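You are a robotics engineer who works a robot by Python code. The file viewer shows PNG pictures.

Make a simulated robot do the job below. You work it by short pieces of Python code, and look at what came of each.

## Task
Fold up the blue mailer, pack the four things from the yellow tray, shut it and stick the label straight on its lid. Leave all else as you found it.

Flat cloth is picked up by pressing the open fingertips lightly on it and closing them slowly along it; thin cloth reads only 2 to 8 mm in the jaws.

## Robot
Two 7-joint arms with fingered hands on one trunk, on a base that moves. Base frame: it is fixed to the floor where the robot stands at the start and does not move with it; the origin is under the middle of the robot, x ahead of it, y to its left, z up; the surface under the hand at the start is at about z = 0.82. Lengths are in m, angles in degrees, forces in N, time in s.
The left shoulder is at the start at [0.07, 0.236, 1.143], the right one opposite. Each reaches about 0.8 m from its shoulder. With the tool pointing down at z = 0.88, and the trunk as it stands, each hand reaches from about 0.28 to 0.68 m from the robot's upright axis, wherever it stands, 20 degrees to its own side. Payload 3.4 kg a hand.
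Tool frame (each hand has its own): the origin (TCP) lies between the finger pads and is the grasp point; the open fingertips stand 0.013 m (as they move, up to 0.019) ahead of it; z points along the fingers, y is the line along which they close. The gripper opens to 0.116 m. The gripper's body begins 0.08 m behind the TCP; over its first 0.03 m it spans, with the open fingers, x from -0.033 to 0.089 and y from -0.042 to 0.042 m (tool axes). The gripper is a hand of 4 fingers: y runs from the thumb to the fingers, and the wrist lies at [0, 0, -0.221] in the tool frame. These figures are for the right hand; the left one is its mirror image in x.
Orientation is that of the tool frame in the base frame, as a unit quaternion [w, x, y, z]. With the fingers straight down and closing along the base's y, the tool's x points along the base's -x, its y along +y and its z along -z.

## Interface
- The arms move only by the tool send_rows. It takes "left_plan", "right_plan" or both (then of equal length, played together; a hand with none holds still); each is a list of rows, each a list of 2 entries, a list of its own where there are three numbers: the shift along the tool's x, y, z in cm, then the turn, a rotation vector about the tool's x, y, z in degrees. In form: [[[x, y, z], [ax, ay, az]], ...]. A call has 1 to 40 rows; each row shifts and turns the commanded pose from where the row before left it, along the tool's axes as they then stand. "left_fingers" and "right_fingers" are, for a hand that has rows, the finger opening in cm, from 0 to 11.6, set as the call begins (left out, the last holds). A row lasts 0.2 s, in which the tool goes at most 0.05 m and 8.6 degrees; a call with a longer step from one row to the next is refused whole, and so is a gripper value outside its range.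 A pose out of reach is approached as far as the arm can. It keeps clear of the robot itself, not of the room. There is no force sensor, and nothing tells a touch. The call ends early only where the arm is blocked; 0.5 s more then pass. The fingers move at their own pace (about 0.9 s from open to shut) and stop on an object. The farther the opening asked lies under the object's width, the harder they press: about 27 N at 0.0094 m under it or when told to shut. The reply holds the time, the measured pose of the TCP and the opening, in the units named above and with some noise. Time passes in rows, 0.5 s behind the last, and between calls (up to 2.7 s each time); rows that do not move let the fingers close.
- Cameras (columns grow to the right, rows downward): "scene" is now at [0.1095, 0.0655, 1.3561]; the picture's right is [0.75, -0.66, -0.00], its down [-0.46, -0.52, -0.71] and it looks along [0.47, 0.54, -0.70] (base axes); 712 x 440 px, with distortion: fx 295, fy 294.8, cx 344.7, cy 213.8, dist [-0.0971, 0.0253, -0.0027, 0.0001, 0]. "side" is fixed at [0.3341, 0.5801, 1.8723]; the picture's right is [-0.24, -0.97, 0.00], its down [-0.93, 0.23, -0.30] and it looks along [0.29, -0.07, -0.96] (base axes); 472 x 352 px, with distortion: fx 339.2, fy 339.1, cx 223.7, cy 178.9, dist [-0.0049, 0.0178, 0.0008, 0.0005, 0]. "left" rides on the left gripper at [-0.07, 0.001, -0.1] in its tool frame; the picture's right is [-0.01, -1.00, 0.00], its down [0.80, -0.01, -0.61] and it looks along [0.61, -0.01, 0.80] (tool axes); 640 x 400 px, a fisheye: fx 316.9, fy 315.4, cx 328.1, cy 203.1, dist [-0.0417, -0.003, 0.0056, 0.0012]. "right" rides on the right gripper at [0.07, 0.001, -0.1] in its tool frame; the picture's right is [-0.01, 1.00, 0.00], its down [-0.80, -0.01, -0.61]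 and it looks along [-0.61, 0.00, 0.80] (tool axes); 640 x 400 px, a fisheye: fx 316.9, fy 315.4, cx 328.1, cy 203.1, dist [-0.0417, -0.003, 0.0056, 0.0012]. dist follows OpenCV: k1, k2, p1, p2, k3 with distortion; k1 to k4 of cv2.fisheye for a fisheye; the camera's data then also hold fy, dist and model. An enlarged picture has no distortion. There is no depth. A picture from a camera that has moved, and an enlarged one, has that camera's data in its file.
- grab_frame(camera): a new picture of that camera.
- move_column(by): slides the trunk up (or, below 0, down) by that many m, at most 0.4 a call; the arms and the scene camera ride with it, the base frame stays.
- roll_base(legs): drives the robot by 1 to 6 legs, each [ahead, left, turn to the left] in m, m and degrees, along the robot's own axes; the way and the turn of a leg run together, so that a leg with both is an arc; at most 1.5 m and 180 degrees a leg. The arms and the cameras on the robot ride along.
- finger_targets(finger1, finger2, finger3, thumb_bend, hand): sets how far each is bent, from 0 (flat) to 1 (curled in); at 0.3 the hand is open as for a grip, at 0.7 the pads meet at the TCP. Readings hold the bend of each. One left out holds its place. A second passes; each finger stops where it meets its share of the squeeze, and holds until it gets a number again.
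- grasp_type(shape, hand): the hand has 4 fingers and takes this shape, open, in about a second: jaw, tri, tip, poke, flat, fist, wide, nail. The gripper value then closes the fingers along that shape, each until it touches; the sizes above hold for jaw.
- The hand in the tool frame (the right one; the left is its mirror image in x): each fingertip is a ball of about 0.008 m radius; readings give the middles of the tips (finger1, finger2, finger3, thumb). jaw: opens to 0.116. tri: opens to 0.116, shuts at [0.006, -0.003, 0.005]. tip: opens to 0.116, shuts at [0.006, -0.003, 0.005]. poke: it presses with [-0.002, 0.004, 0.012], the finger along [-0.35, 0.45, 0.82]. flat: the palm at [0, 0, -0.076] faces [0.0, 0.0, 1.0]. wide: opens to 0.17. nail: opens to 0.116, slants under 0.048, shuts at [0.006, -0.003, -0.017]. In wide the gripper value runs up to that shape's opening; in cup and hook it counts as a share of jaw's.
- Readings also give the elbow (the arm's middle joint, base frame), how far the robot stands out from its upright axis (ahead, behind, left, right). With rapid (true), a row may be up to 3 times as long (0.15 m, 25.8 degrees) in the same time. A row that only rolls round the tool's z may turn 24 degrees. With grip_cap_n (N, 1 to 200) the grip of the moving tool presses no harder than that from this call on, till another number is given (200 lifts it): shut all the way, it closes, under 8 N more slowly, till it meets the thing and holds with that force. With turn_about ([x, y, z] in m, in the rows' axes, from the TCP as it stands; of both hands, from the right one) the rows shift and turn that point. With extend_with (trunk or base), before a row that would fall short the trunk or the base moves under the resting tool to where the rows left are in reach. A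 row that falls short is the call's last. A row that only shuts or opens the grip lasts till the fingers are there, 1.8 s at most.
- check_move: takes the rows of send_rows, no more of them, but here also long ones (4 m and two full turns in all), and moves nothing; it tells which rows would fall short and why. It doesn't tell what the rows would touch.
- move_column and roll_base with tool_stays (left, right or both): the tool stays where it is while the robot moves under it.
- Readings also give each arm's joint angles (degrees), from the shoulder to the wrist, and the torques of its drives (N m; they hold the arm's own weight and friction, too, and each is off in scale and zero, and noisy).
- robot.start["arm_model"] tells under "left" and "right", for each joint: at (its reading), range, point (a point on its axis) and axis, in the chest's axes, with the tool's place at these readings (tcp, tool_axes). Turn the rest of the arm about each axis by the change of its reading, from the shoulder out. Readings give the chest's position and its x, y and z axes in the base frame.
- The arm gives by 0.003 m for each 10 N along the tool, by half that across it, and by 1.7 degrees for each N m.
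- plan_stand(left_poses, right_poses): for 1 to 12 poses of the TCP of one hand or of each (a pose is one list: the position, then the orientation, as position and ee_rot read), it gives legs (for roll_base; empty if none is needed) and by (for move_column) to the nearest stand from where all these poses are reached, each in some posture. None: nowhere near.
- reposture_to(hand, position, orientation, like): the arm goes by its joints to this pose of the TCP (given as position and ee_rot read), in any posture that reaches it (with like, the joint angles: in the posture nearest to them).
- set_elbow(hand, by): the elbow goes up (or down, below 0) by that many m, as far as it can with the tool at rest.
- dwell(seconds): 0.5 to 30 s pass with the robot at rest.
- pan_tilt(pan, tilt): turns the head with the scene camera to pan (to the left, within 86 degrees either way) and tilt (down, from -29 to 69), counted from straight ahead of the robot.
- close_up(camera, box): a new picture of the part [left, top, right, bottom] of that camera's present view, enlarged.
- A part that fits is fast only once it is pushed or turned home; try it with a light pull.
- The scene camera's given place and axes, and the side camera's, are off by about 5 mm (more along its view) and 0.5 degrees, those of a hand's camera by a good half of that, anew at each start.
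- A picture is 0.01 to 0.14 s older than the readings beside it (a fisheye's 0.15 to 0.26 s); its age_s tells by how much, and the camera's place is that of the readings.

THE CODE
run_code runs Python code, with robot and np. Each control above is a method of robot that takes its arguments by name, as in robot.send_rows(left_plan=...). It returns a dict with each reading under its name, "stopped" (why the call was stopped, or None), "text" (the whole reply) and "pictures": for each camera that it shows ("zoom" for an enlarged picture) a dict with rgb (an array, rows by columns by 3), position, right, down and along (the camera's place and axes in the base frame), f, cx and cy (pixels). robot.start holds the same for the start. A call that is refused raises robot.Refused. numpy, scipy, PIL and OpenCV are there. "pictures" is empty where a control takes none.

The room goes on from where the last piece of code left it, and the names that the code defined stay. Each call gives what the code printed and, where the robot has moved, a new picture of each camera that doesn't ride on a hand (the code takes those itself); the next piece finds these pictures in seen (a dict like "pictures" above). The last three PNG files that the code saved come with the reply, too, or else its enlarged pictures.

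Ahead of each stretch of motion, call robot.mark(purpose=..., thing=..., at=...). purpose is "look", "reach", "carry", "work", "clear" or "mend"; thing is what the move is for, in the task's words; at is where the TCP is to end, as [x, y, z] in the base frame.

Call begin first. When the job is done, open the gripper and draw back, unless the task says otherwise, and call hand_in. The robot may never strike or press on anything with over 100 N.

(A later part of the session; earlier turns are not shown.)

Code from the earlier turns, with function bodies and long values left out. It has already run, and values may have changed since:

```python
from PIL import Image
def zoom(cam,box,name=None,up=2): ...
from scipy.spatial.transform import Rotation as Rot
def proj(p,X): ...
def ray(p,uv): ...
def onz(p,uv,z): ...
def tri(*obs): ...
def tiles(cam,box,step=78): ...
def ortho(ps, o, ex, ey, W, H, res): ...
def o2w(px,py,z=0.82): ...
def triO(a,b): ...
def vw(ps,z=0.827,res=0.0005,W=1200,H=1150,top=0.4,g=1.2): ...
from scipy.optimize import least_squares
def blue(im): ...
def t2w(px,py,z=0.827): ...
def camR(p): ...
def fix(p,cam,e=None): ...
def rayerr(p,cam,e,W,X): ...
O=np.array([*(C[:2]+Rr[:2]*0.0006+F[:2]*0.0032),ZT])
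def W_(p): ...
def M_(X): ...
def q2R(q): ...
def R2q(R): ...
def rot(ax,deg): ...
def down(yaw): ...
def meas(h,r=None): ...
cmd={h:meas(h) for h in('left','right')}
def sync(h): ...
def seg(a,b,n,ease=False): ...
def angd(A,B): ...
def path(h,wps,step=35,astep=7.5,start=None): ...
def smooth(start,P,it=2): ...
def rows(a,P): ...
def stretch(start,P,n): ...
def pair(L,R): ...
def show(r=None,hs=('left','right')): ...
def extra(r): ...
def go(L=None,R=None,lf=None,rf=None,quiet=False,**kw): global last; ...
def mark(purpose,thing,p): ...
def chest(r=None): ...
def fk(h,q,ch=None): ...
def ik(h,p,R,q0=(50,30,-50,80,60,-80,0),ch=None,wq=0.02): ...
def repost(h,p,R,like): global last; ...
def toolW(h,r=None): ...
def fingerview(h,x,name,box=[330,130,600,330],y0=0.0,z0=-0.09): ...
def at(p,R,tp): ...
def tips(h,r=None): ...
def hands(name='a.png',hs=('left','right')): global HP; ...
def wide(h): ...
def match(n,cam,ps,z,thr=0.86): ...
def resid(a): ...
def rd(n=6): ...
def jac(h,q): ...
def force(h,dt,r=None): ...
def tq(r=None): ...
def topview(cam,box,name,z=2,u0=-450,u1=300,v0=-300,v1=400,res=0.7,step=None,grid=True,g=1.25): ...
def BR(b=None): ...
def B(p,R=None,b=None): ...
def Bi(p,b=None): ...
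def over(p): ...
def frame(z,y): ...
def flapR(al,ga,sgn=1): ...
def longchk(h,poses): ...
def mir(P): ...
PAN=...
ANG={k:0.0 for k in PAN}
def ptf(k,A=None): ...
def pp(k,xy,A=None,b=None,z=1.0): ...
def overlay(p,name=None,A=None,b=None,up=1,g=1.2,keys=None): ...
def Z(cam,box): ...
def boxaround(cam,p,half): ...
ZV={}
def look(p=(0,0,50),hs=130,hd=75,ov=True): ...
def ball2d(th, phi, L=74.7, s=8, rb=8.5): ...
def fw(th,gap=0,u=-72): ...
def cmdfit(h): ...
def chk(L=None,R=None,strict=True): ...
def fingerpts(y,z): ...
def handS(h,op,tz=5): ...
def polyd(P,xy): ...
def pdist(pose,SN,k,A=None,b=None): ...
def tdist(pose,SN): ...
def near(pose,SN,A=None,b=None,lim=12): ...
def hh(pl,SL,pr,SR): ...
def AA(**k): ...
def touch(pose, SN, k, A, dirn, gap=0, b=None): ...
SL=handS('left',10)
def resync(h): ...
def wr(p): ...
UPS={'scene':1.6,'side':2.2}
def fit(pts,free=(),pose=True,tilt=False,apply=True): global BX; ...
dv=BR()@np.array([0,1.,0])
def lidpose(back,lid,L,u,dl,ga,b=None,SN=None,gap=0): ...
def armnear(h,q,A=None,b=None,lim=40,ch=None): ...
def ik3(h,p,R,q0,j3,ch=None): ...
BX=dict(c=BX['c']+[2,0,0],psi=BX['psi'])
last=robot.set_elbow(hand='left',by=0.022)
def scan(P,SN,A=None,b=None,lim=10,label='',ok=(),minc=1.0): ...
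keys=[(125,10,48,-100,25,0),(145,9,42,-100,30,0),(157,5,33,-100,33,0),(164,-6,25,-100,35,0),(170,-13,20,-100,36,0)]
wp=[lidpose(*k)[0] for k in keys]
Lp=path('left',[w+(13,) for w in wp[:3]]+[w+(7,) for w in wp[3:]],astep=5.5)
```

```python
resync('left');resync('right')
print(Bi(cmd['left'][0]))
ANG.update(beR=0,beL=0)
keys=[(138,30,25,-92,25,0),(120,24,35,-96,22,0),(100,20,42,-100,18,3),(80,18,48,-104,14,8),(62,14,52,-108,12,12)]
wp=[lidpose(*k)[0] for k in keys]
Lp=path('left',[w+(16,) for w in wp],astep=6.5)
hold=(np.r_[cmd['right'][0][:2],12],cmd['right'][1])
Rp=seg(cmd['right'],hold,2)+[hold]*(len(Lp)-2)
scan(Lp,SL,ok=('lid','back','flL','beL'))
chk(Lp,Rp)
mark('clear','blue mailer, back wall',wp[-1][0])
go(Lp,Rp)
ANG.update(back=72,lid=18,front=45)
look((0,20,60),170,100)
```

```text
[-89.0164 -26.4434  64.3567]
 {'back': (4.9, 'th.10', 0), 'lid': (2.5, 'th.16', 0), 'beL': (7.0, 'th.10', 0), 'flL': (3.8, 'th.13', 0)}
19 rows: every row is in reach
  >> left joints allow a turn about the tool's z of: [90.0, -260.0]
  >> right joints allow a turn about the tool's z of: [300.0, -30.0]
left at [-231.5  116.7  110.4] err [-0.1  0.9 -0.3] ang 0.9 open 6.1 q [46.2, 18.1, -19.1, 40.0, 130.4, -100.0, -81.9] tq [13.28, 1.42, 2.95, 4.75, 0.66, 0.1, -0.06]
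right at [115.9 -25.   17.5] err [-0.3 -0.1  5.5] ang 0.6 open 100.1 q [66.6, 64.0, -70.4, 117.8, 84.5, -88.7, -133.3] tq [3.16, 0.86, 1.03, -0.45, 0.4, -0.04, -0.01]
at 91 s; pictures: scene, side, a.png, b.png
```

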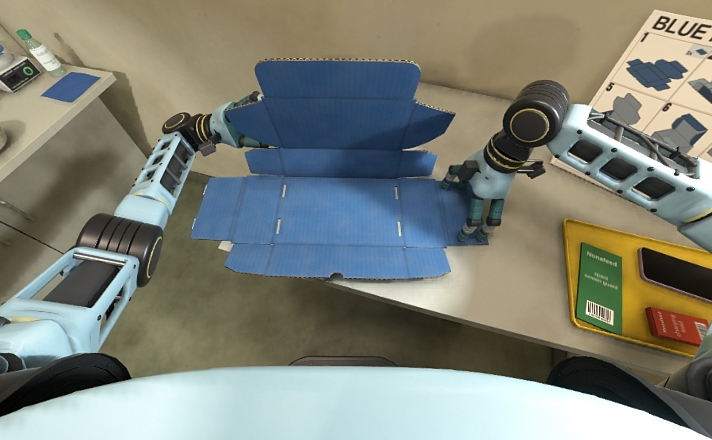

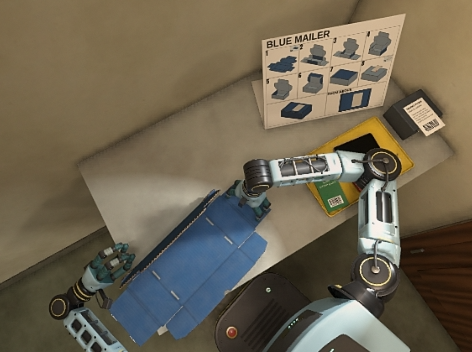

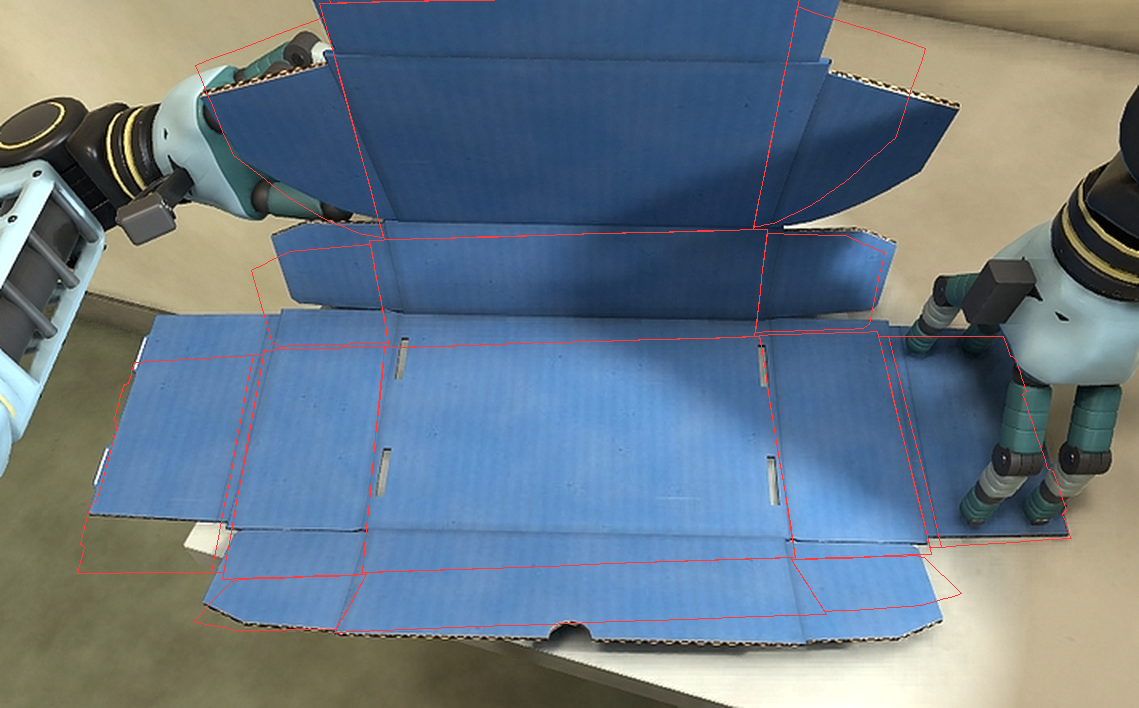

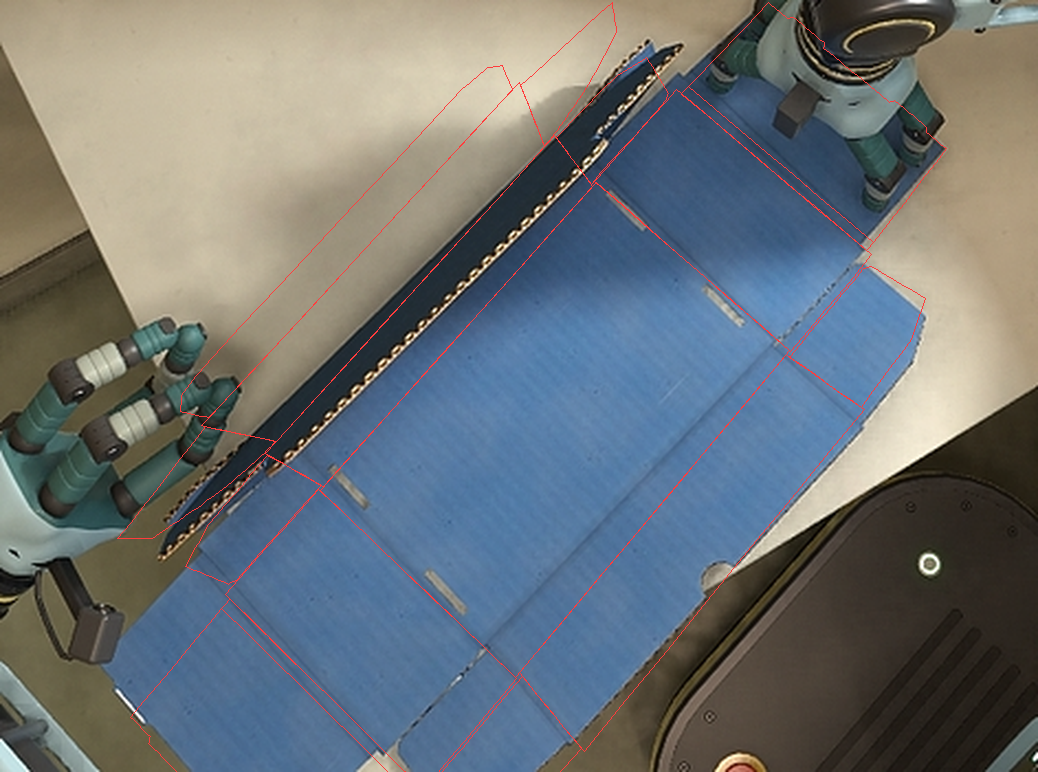

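```python
ANG.update(back=76,lid=24,front=22)
fit([('scene','base',(-111.5,40.5),(402,358)),('scene','base',(-111.5,-40.5),(383,472)),('scene','base',(111.5,-40.5),(773,480)),('scene','base',(111.5,40.5),(762,366)),('scene','feL',(-186.6,-133),(205,604)),('scene','feR',(186.6,-133),(941,621)),('scene','lid',(106.7,300),(830,60)),('scene','lid',(-106.7,300),(326,53)),('scene','beR',(186.6,133.5),(895,241)),('scene','beL',(-186.6,133.5),(273,234)),('scene','flR',(172,270),(959,106)),('scene','flL',(-172,270),(203,96)),
('side','base',(-111.5,-40.5),(446,593)),('side','base',(111.5,-40.5),(725,306)),('side','base',(111.5,40.5),(627,211)),('side','front',(0,-140),(706,567)),('side','flL',(-172,270),(161,558)),('side','flR',(172,270),(682,46)),('side','beR',(186.6,133.5),(648,42)),('side','beL',(-186.6,133.5),(167,520))],free=['front','back','lid','flL','flR','beL','beR'])
overlay(ZV['scene'],'a.png',up=1.6)
p=zoom('right',[100,230,330,400],'b.png',2)
p=zoom('left',[380,0,640,260],'c.png',2)
```

```text
c [-114.7  -13.8    0. ] psi -1.6 {'front': 20.9, 'back': 88.4, 'lid': 15.8, 'flL': -0.1, 'flR': -1.1, 'beL': -9.1, 'beR': -12.5} res [1.3 1.3 1.2 1.1 0.1 0.3 0.3 0.3 0.9 1.2 0.3 0.9 1.3 1.7 1.2 0.8 0.6 0.1
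 0.7 1. ]
at 91 s; pictures: a.png, b.png, c.png
```

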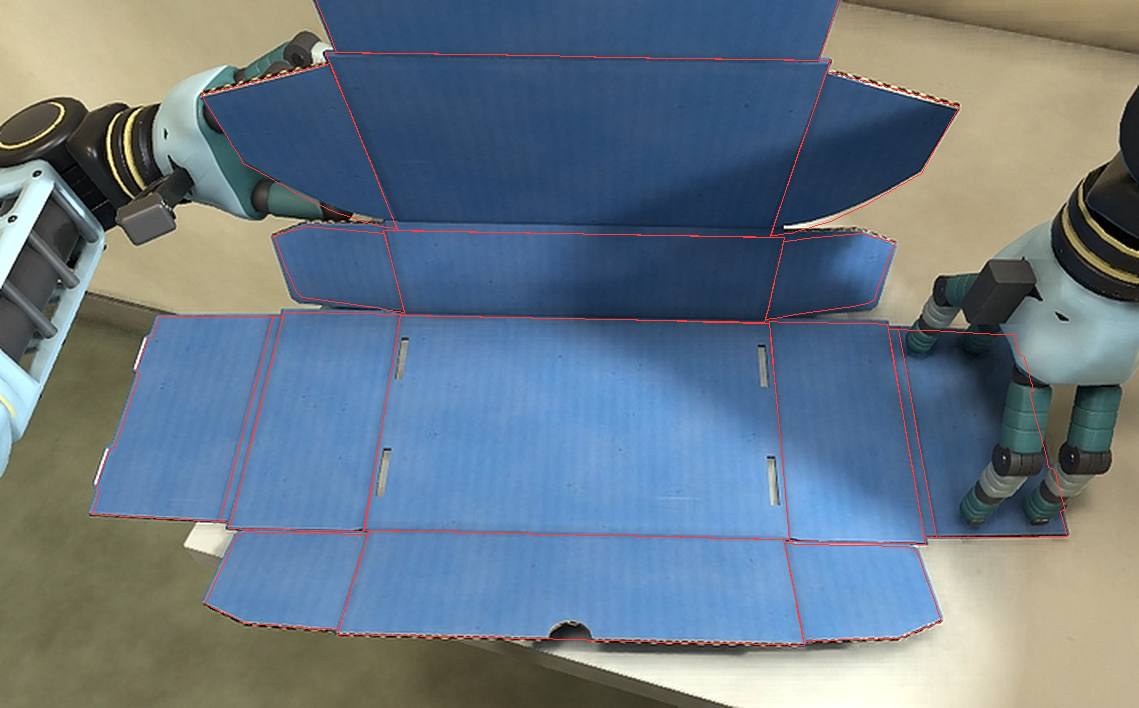

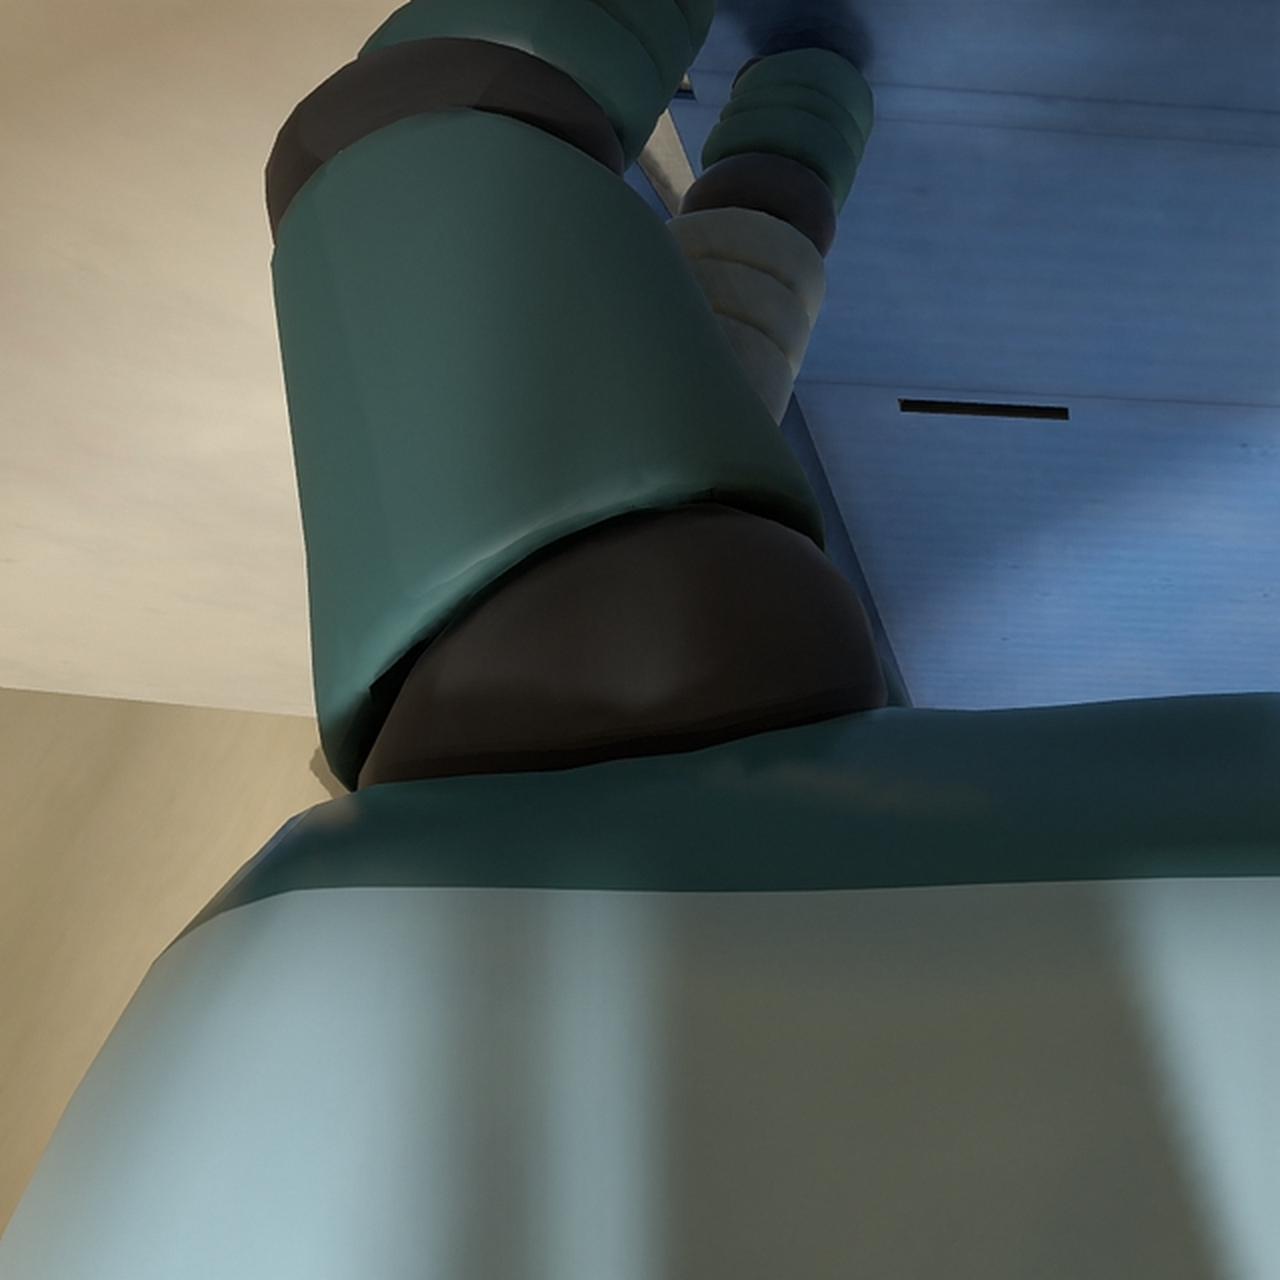

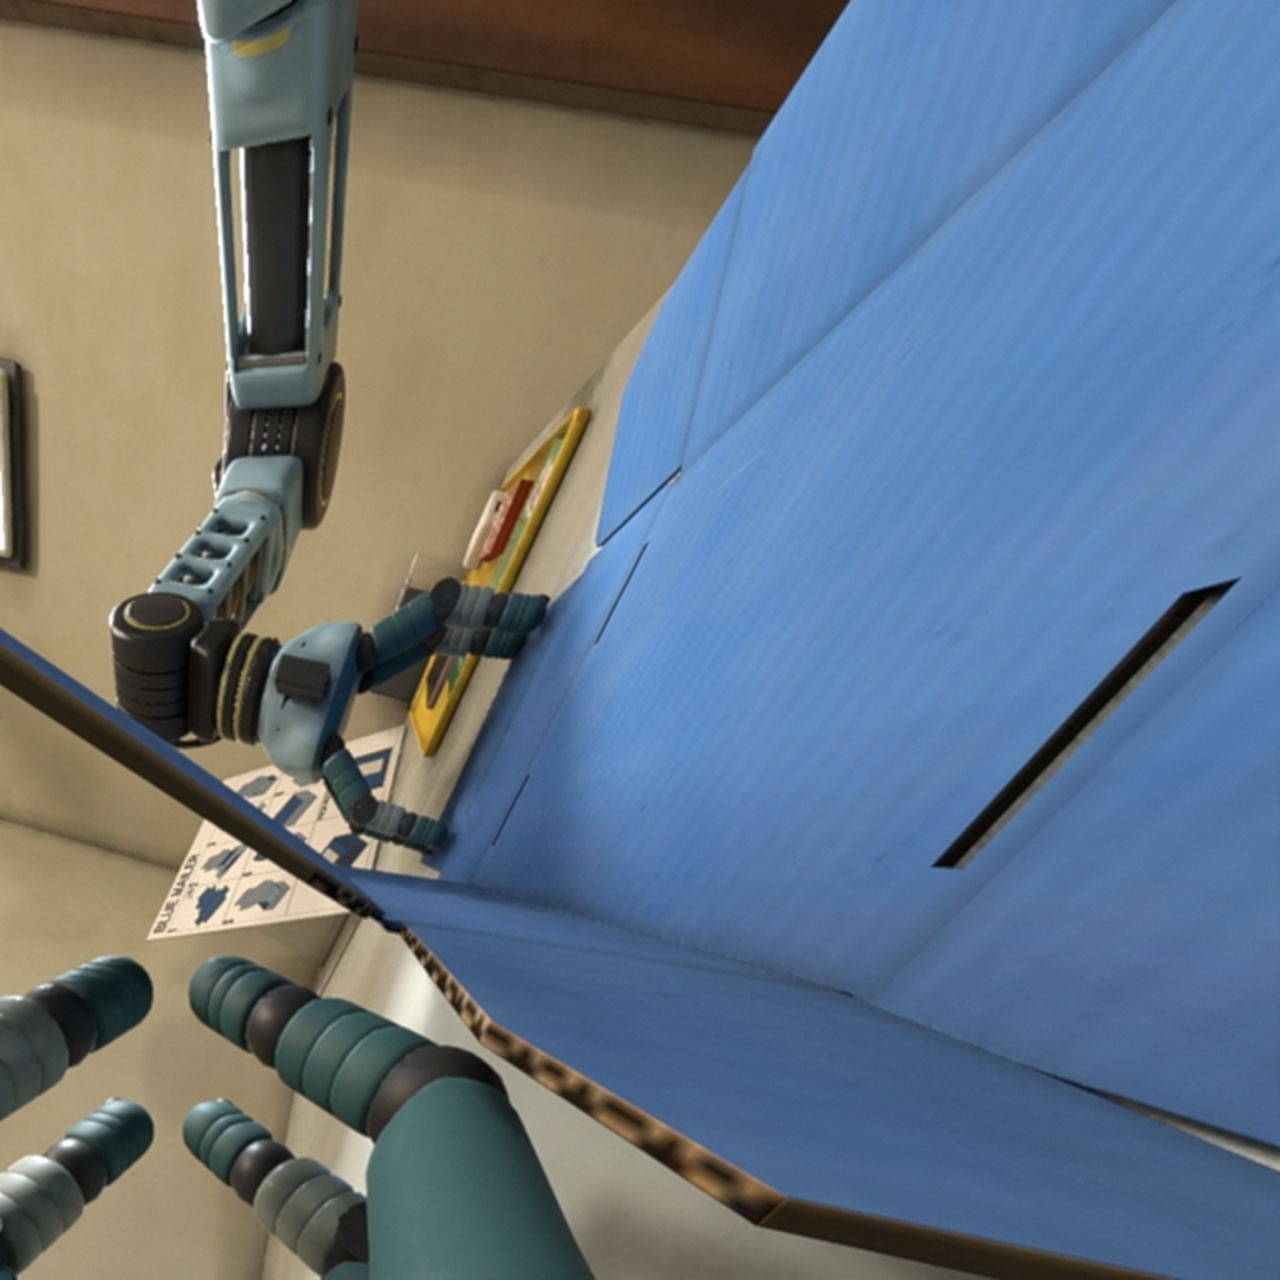

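```python
O[2]-=0.001
for h in cmd: cmd[h]=(cmd[h][0]+np.array([0,0,1.]),cmd[h][1])
def ptf(k,A=None):
    A=A or ANG
    par,hp,ax,_=PAN[k]
    if par is None: return np.eye(3),np.zeros(3)
    R,t=ptf(par,A); Ri=rot(ax,A[k]); p=np.array([hp[0],hp[1],1.5]); return R@Ri,R@(p-Ri@p)+t
def pp(k,xy,A=None,b=None,z=1.5):
    R,t=ptf(k,A); return B(R@np.array([xy[0],xy[1],xy[2] if len(xy)>2 else z])+t,b=b)
def pdist(pose,SN,k,A=None,b=None):
    S,N=SN; X=pose[0]+S[:,:3]@pose[1].T; b=b or BX; X=(X-b['c'])@BR(b); R,t=ptf(k,A); X=(X-t)@R
    d=np.hypot(polyd(PAN[k][3],X[:,:2]),np.maximum(abs(X[:,2]-1.5)-1.5,0))-S[:,3]; i=d.argmin(); return d[i],N[i],X[i]
def fit(pts,free=(),pose=True,tilt=False,apply=True):
    global BX
    def unpack(x):
        b=dict(c=BX['c']+np.array([x[0],x[1],x[3] if tilt else 0]),psi=BX['psi']+x[2]) if pose else BX
        A=dict(ANG)
        for i,k in enumerate(free): A[k]=ANG[k]+x[4+i]
        return b,A
    def f(x):
        b,A=unpack(x); o=[]
        for cam,k,xy,px in pts:
            p=ZV[cam]; up=UPS.get(cam,1); X=W_(pp(k,xy,A,b,z=3 if k=='base' else 1.5)); oo,d=ray(p,(np.array(px)+0.5)/up-0.5)
            o.append(np.cross(d,X-oo)*1000)
        return np.r_[np.concatenate(o),0.01*x]
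    s=least_squares(f,np.zeros(4+len(free)),loss='soft_l1'); b,A=unpack(s.x)
    print('c',np.round(b['c'],1),'psi %.1f'%b['psi'],{k:round(float(A[k]),1) for k in free},'res',np.round(np.linalg.norm(f(s.x)[:3*len(pts)].reshape(-1,3),axis=1),1))
    if apply: BX=b; ANG.update(A)
ZV['left']=fix(p,'left'); UPS['left']=2
fit([('scene','base',(-111.5,40.5),(402,358)),('scene','base',(-111.5,-40.5),(383,472)),('scene','base',(111.5,-40.5),(773,480)),('scene','base',(111.5,40.5),(762,366)),('scene','feL',(-186.6,-133),(205,604)),('scene','feR',(186.6,-133),(941,621)),('scene','lid',(106.7,300),(830,60)),('scene','lid',(-106.7,300),(326,53)),('scene','beR',(186.6,133.5),(895,241)),('scene','beL',(-186.6,133.5),(273,234)),('scene','flR',(172,270),(959,106)),('scene','flL',(-172,270),(203,96)),
('scene','back',(-115,151.2),(384,221)),('scene','back',(115,151.2),(784,227)),('left','back',(-115,151.2),(400,929)),('left','beL',(-186.6,133.5),(772,1210)),('left','beL',(-162,145.5),(487,1030)),('left','base',(-111.5,56),(947,866)),('left','base',(-111.5,25),(1213,585)),
('side','base',(-111.5,-40.5),(446,593)),('side','base',(111.5,-40.5),(725,306)),('side','base',(111.5,40.5),(627,211)),('side','front',(0,-140),(706,567)),('side','flL',(-172,270),(161,558)),('side','flR',(172,270),(682,46)),('side','beR',(186.6,133.5),(648,42)),('side','beL',(-186.6,133.5),(167,520))],free=['front','back','lid','flL','flR','beL','beR'])
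overlay(ZV['scene'],'a.png',up=1.6); overlay(ZV['left'],'b.png',up=1.5)
```

```text
c [-114.7  -14.4    0. ] psi -1.5 {'front': 22.0, 'back': 83.2, 'lid': 22.4, 'flL': 1.4, 'flR': 1.2, 'beL': -5.5, 'beR': -9.2} res [1.9 1.9 1.6 1.3 0.4 0.7 0.7 0.6 1.6 2.4 1.4 0.6 1.7 2.1 0.8 1.5 1.3 1.7
 2.6 0.5 1.4 0.9 0.5 0.5 0.8 1.2 1.2]
at 91 s; pictures: a.png, b.png
```

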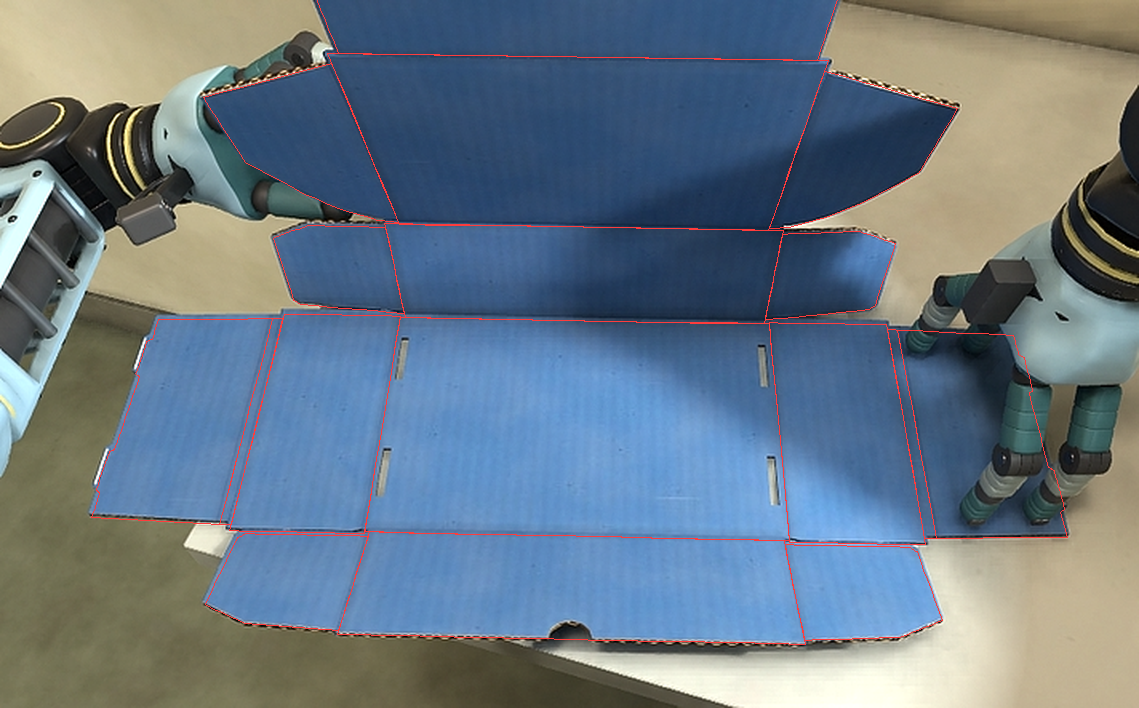

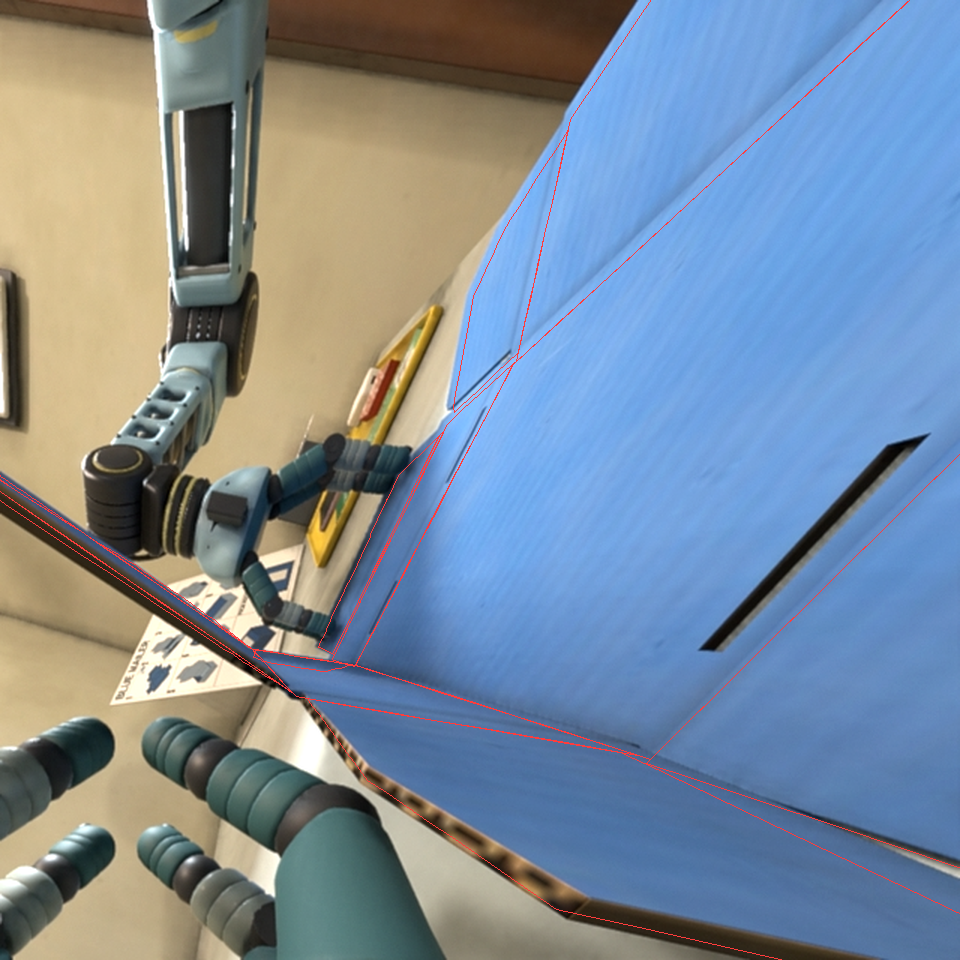

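```python
def AAe(**k): return AA(**k)
SR70=handS('right',70)
Rh=BR()@rot('u',8)@down(180)
hold=at(B([60,3,11-5.5]),Rh,[19,0,5])
Rp=smooth(cmd['right'],path('right',[(cmd['right'][0]+[0,0,24],None,12),(B([170,-25,52]),BR()@rot('u',9)@down(235),22),(B([80,-2,45]),BR()@rot('u',11)@down(190),20),(hold[0]+[0,0,14],Rh,12)]),2)
Rp+=seg(Rp[-1],hold,3)
scan(Rp[:-3],handS('right',85),lim=20,ok=('inR','table','tuck','lid')); print(near(hold,SR70,lim=20))
RE=BR()@rot('v',-52)@down(0)
TF=np.array([-19,13,5.]); TB=np.array([19,13,5.])
def earpose(k,e,RE,r,tip,hgt,SN,sgn=1,gap=0,A0=None):
    A=dict(A0 or ANG); A[k]=e; R,t=ptf(k,A); s=-1 if k[-1]=='L' else 1; sv=1 if k[0]=='b' else -1
    p=pp(k,(s*(115+r),sv*(76+hgt-1.5),-8),A); n=BR()@R[:,2]
    p[2]=hgt; nh=np.array([n[0],n[1],0]); nh/=np.linalg.norm(nh)
    return touch(at(p,RE,tip),SN,k,A,nh,gap),A
EP=[]
for e,r,tip in [(-6,56,TF),(15,57,TF),(35,58,TF),(55,60,TF),(75,62,TF),(90,38,TB),(105,52,TB),(120,57,TB),(135,58,TB),(150,58,TB)]:
    P_,A=earpose('beL',e,RE,r,tip,36,SL); EP.append(P_)
    print(e,np.round(Bi(P_[0])),near(P_,SL,A,lim=14),np.round(pdist(P_,SL,'beL',A)[2]),hh(P_,SL,hold,SR70))
```

```text
{'outR': (10.1, 'th.16', 17), 'spR': (11.5, 'f3.16', 0), 'inR': (6.1, 'th.16', 0), 'table': (9.1, 'th.16', 0), 'tuck': (-12.4, 'wrist', 17), 'base': (8.5, 'f1.16', 17), 'lid': (-2.1, 'block', 17)}
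{'base': (-5.5, 'th.16'), 'lid': (-1.6, 'wrist'), 'tuck': (-8.6, 'wrist'), 'flR': (18.6, 'wrist'), 'outR': (7.2, 'th.16'), 'table': (-2.5, 'th.16')}
-6 [-181.  119.   29.] {'beL': (0.0, 'f1.10')} [-178.  140.   -9.] (169, 'f1.16', 'f2.6')
15 [-185.   95.   29.] {'beL': (0.0, 'f1.10'), 'outL': (4.5, 'th.16'), 'spL': (4.9, 'th.14'), 'inL': (4.7, 'th.6')} [-180.  137.   -9.] (166, 'f1.16', 'f2.6')
35 [-180.   74.   29.] {'beL': (0.0, 'f1.16'), 'outL': (4.5, 'th.14'), 'spL': (4.5, 'th.13'), 'inL': (3.9, 'th.6'), 'table': (9.1, 'th.16')} [-173.  108.   -8.] (157, 'f1.16', 'f2.6')
55 [-169.   55.   29.] {'beL': (0.0, 'f1.16'), 'outL': (4.5, 'f3.12'), 'spL': (4.5, 'th.11'), 'inL': (3.9, 'th.6'), 'table': (7.5, 'th.15')} [-175.  106.   -8.] (145, 'f1.16', 'f2.6')
75 [-152.   42.   29.] {'beL': (0.0, 'f1.16'), 'outL': (4.4, 'f3.9'), 'spL': (4.4, 'f3.6'), 'inL': (3.9, 'f3.6'), 'table': (7.5, 'th.10')} [-176.  104.   -8.] (128, 'f1.16', 'f2.6')
90 [-136.   23.   29.] {'beL': (0.0, 'f2.16'), 'outL': (3.9, 'f3.6'), 'spL': (5.0, 'f3.6'), 'inL': (8.3, 'f3.6'), 'table': (6.9, 'th.6')} [-153.  106.   -8.] (112, 'f1.16', 'f1.6')
105 [-123.    9.   29.] {'base': (7.4, 'f3.16'), 'beL': (0.0, 'f2.16'), 'outL': (3.9, 'f3.6'), 'spL': (13.6, 'th.6'), 'table': (6.9, 'f3.6')} [-166.  105.   -8.] (99, 'f1.16', 'f1.6')
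120 [-107.    7.   29.] {'base': (4.5, 'f3.15'), 'beL': (0.0, 'f2.16'), 'outL': (3.9, 'f3.6'), 'table': (6.9, 'f3.6')} [-171.  104.   -8.] (83, 'f1.16', 'f1.6')
135 [-93.  13.  29.] {'base': (4.5, 'f3.12'), 'beL': (0.0, 'f2.16'), 'outL': (3.9, 'f3.6'), 'table': (6.9, 'f3.6')} [-173.  105.   -8.] (69, 'f1.16', 'f1.6')
150 [-82.  24.  29.] {'base': (4.5, 'f3.10'), 'beL': (0.0, 'f2.16'), 'flL': (6.2, 'block'), 'outL': (3.9, 'f3.6'), 'table': (6.9, 'f3.6')} [-173.  106.   -8.] (58, 'f1.16', 'f1.6')
at 91 s; pictures: none, as the robot has not moved
```

```python
Rh=BR()@rot('u',11)@down(180)
hold=at(B([60,4,11-5.5]),Rh,[19,0,5])
Rp=smooth(cmd['right'],path('right',[(cmd['right'][0]+[0,0,24],None,12),(B([170,-25,52]),BR()@rot('u',10)@down(235),22),(B([80,-2,42]),BR()@rot('u',14)@down(190),20),(hold[0]+[0,-2,14],Rh,12)]),2)
Rp+=seg(Rp[-1],hold,3)
scan(Rp[:-3],handS('right',85),lim=20,ok=('inR','table','tuck','lid'))
pre=(EP[0][0]+dv*12,RE)
Lp=smooth(cmd['left'],path('left',[(B([-150,160,85]),Rot.from_matrix([cmd['left'][1],RE]).mean([.6,.4]).as_matrix(),16),(pre[0]+[-3,6,12],RE,14),pre+(8,)]),1)
scan(Lp,SL,lim=20)
ear=path('left',[p+(13,) for p in EP]+[earpose('beL',154,RE,58,TB,36,SL)[0]],start=pre)
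L2,R2=pair(Lp,Rp); chk(L2+ear,R2+[hold]*len(ear))
mark('reach','blue mailer, left back ear',pre[0])
go(Lp,Rp,rf=70)
mark('work','blue mailer, left back ear',ear[-1][0])
go(ear[:len(ear)//2])
ANG['beL']=75
look((-70,20,40),130,75)
```

```text
{'outR': (10.1, 'th.16', 17), 'spR': (11.5, 'f3.16', 0), 'inR': (6.1, 'th.16', 0), 'table': (9.1, 'th.16', 0), 'base': (8.5, 'f1.16', 17), 'tuck': (0.3, 'wrist', 17), 'lid': (5.2, 'block', 17)}
 {'beL': (12.5, 'f1.10', 10)}
41 rows: every row is in reach
  >> left joints allow a turn about the tool's z of: [90.0, -250.0]
  >> right joints allow a turn about the tool's z of: [200.0, -160.0]
left at [-292.9  120.    27. ] err [ 0.2 -1.4 -1.8] ang 0.8 open 6.1 q [50.0, 37.9, -37.9, 64.2, 103.7, -87.1, -79.5] tq [13.33, 2.08, 5.24, 3.07, 0.51, 0.05, -0.16]
right at [-54.4   5.3  21.8] err [-0.2 -0.4  7.8] ang 0.5 open 69.1 q [66.7, 27.6, -72.3, 109.6, 62.0, -100.0, -14.0] tq [4.62, 0.04, -0.23, -0.94, 0.36, 0.15, -0.03]
  >> left joints allow a turn about the tool's z of: [100.0, -240.0]
left at [-257.1   20.9   29.1] err [ 1.  -1.2  0.3] ang 0.9 open 6.9 q [31.1, 52.7, -33.8, 99.5, 107.0, -74.5, -66.4] tq [9.12, 3.59, 6.05, 3.08, 0.69, 0.16, -0.17]
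right at [-53.8   5.2  22.2] err [ 0.4 -0.5  8.2] ang 0.7 open 69.6 q [66.7, 27.6, -72.3, 109.4, 62.1, -99.9, -14.3] tq [3.77, -0.43, -0.31, -0.63, 0.38, 0.7, 0.0]
at 98 s; pictures: scene, side, a.png, b.png
```

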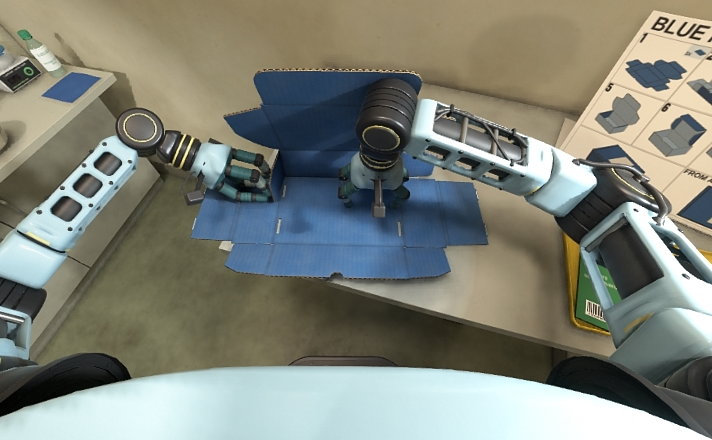

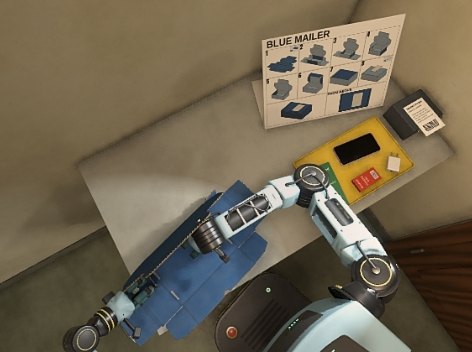

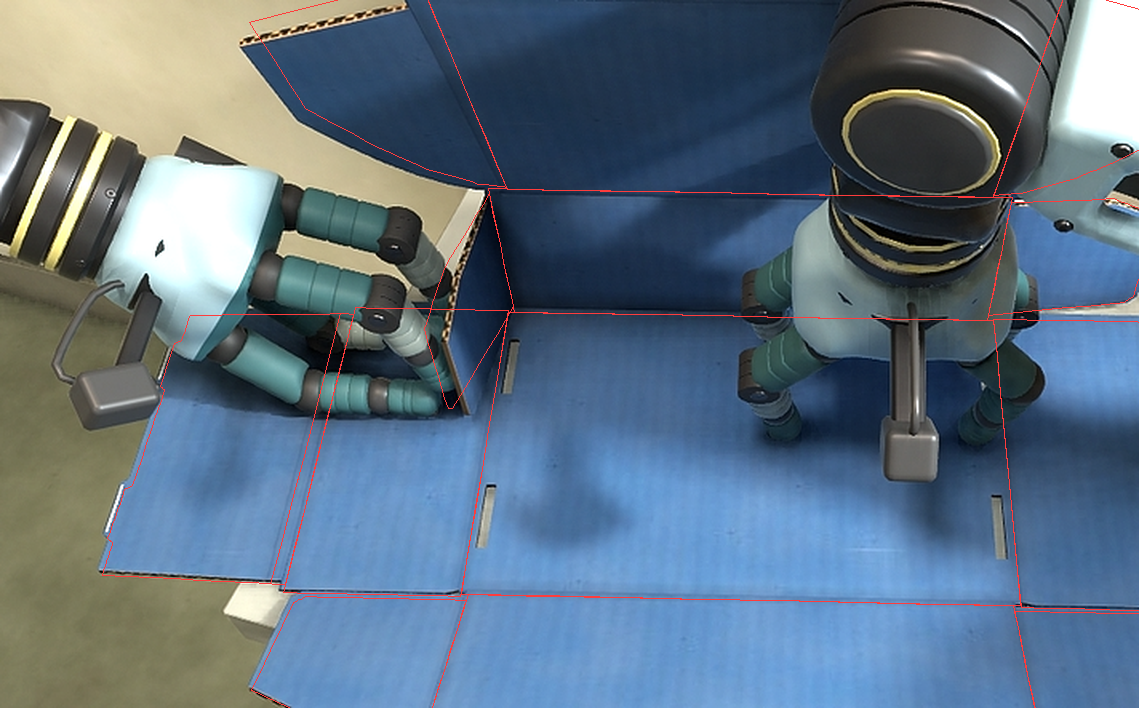

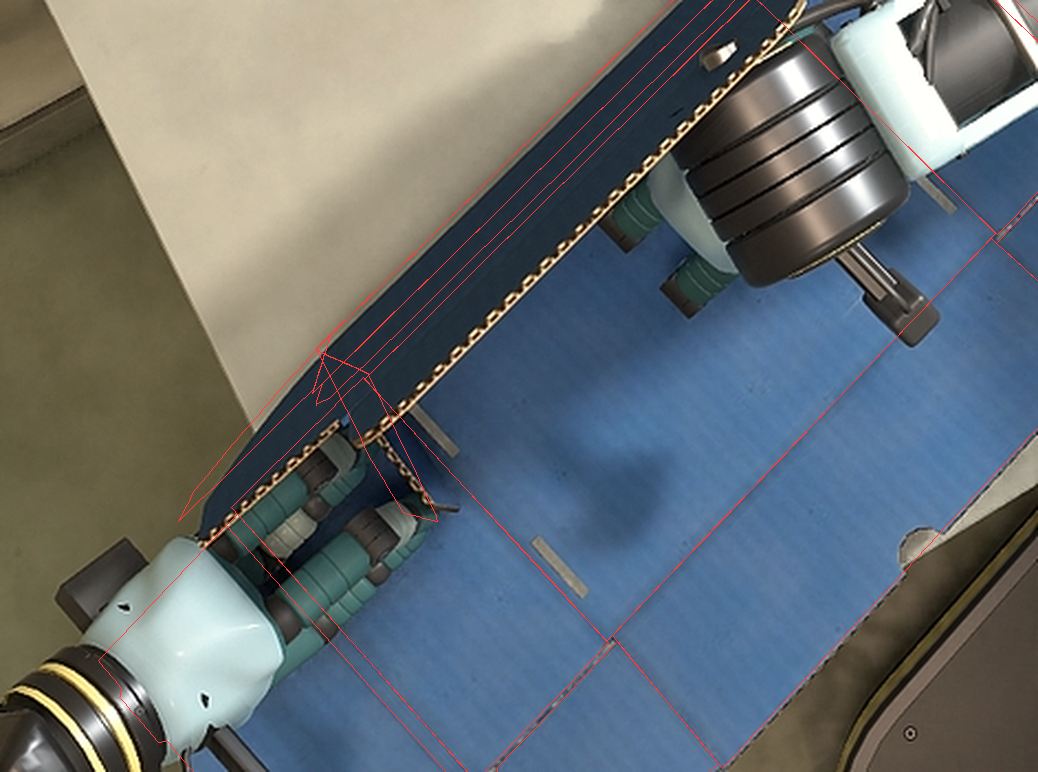

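```python
go(ear[len(ear)//2:])
ANG['beL']=154
look((-70,20,40),130,75); Image.open('a.png').save('c.png')
ret=path('left',[EP[8],EP[7],EP[6],(B([-150,0,34]),RE),(B([-175,-15,50]),RE)],step=20)
mark('clear','blue mailer, left back ear',ret[-1][0])
chk(ret); go(ret)
ANG['beL']=85
look((-70,20,40),130,75)
```

```text
>> left joints allow a turn about the tool's z of: [110.0, -230.0]
left at [-191.9   13.2   27.8] err [ 1.3 -1.4 -1. ] ang 1.0 open 6.5 q [33.6, 46.1, -38.6, 103.6, 99.5, -70.6, -57.4] tq [10.17, 1.87, 5.92, 3.2, 0.36, 0.59, -0.06]
right at [-54.7   4.3  21.9] err [-0.5 -1.5  7.9] ang 0.7 open 69.7 q [66.7, 27.5, -72.3, 109.3, 62.1, -100.0, -14.2] tq [4.21, -0.91, -0.08, -1.13, 0.32, 0.62, 0.03]
7 rows: every row is in reach
  >> left joints allow a turn about the tool's z of: [110.0, -240.0]
left at [-291.6  -24.6   48.9] err [-1.6  0.2 -1.1] ang 0.9 open 6.0 q [20.7, 66.1, -26.1, 110.2, 115.9, -71.4, -68.3] tq [7.18, 5.35, 6.52, 1.85, 0.5, 0.21, -0.12]
right at [-54.9   4.3  21.9] err [-0.7 -1.4  7.9] ang 0.7 open 69.8 q [66.7, 27.5, -72.3, 109.3, 62.0, -99.9, -14.3] tq [3.87, 0.08, 0.08, -0.5, 0.28, 0.68, 0.05]
at 102 s; pictures: scene, side, c.png, a.png, b.png
```

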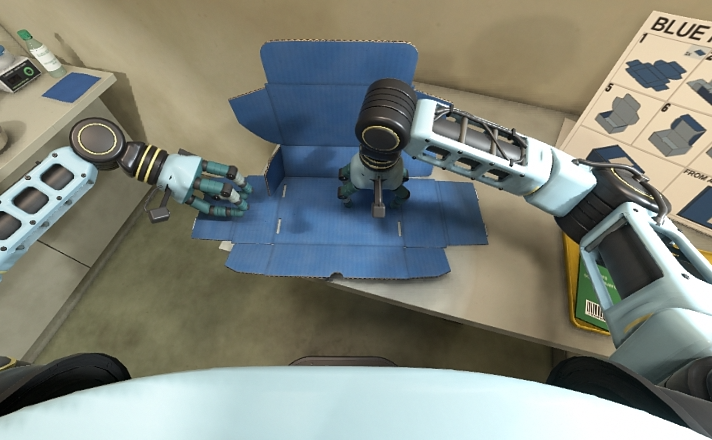

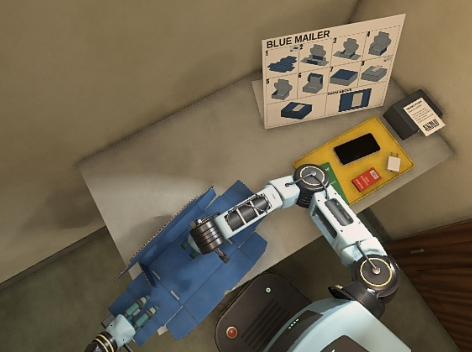

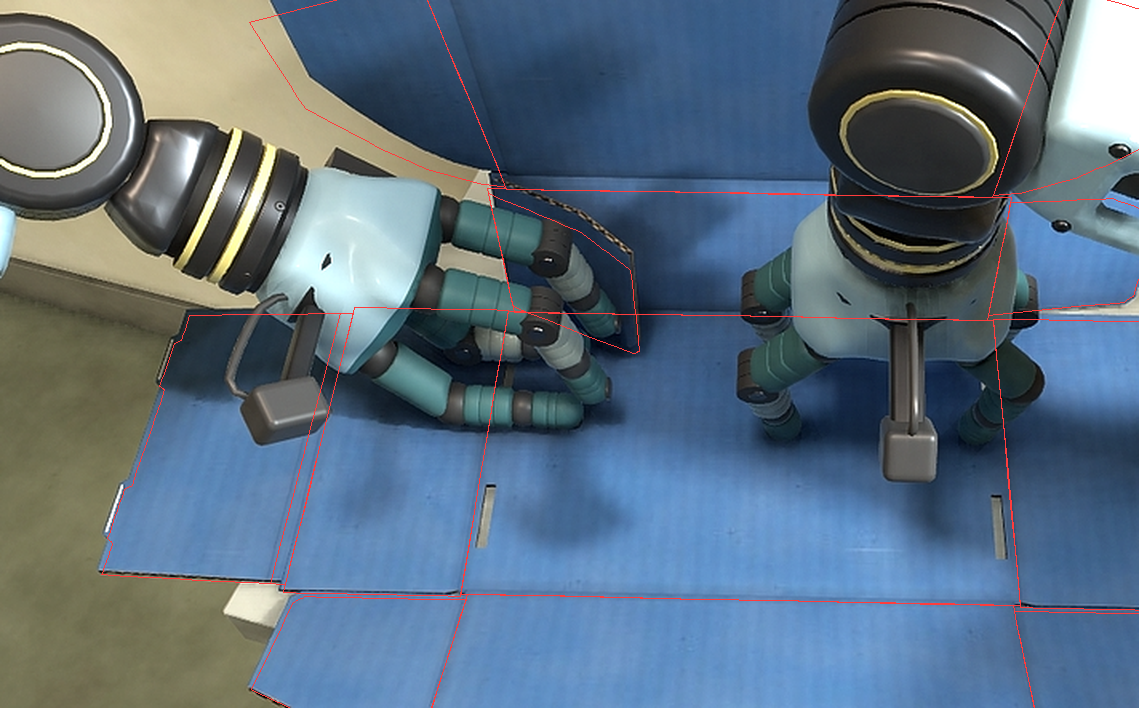

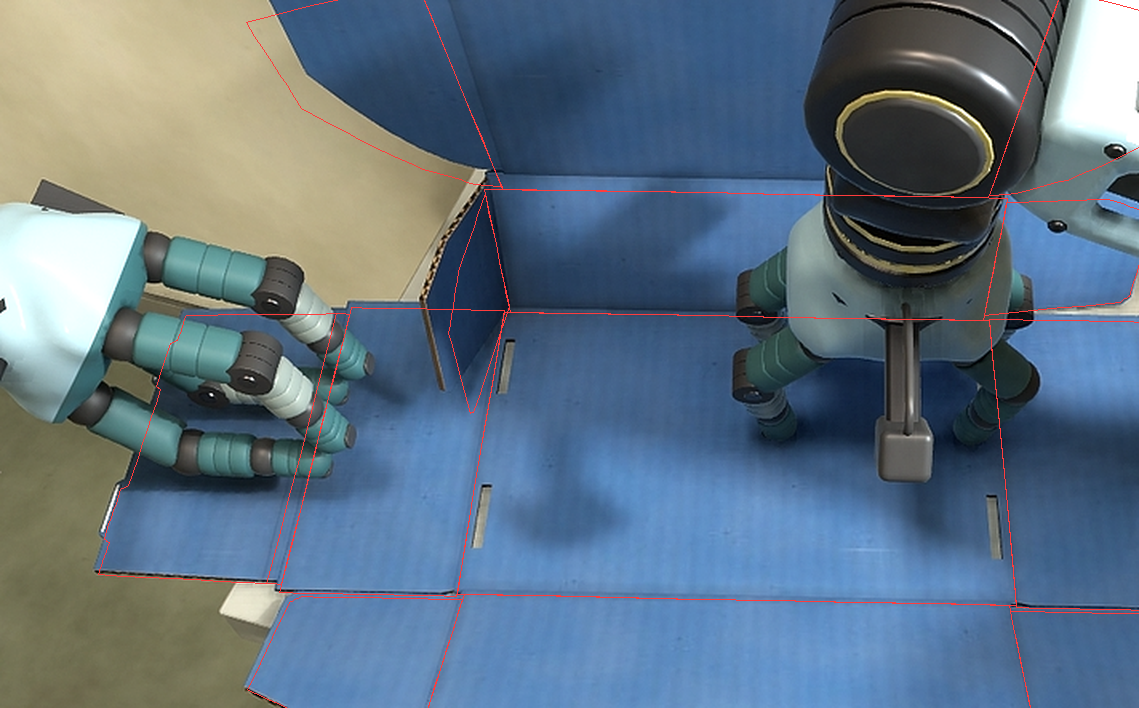

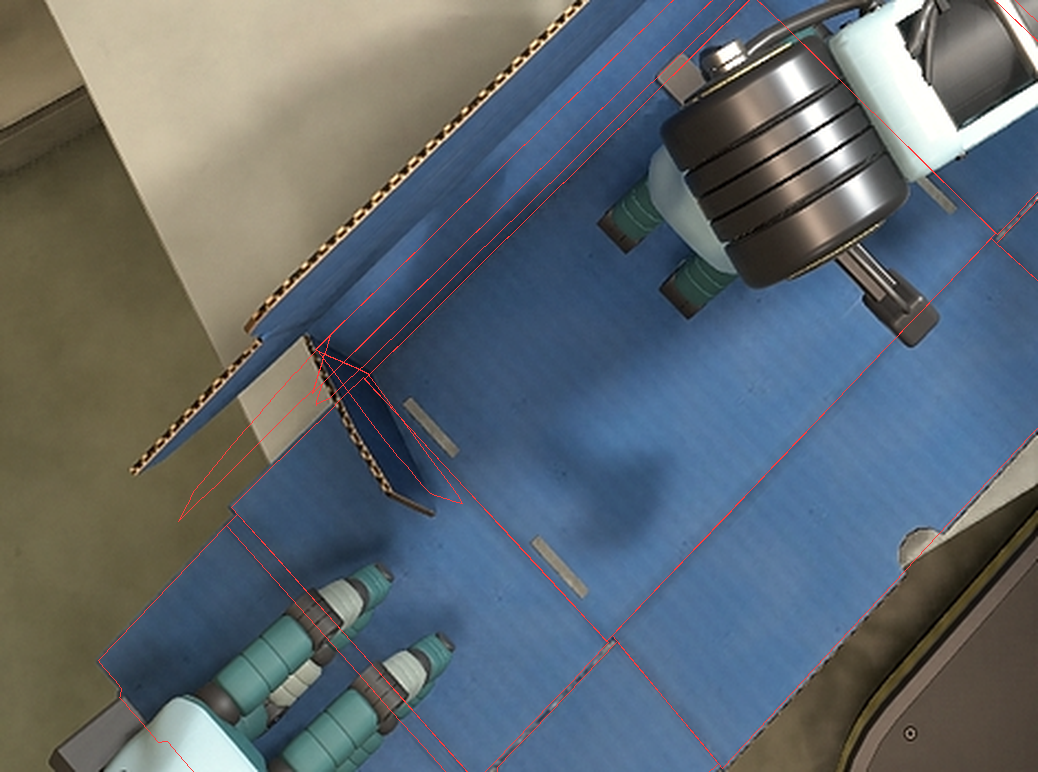

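```python
ANG.update(back=75,lid=18,beL=75)
fit([('scene','base',(-111.5,40.5),(506,366)),('scene','base',(-111.5,-40.5),(482,517)),('scene','base',(111.5,-40.5),(995,527)),('scene','back',(-115,151.2),(487,171)),('scene','beL',(-186.6,133.5),(424,304)),('scene','beL',(-186.6,83),(443,390)),
('side','base',(-111.5,-40.5),(559,567)),('side','base',(-111.5,40.5),(431,427)),('side','front',(0,-140),(905,535)),('side','flL',(-172,270),(133,471)),('side','lid',(-106.7,300),(258,342)),('side','back',(-115,151.2),(306,338)),('side','beL',(-186.6,133.5),(388,491)),('side','beL',(-186.6,83),(434,515))],free=['front','back','lid','beL'])
```

```text
c [-115.   -13.5    0. ] psi -1.4 {'front': 19.5, 'back': 76.3, 'lid': 22.8, 'beL': 76.8} res [1.1 0.6 0.4 2.  0.9 1.8 0.6 1.  0.1 0.9 1.5 3.2 1.1 0.6]
at 102 s; pictures: none, as the robot has not moved
```

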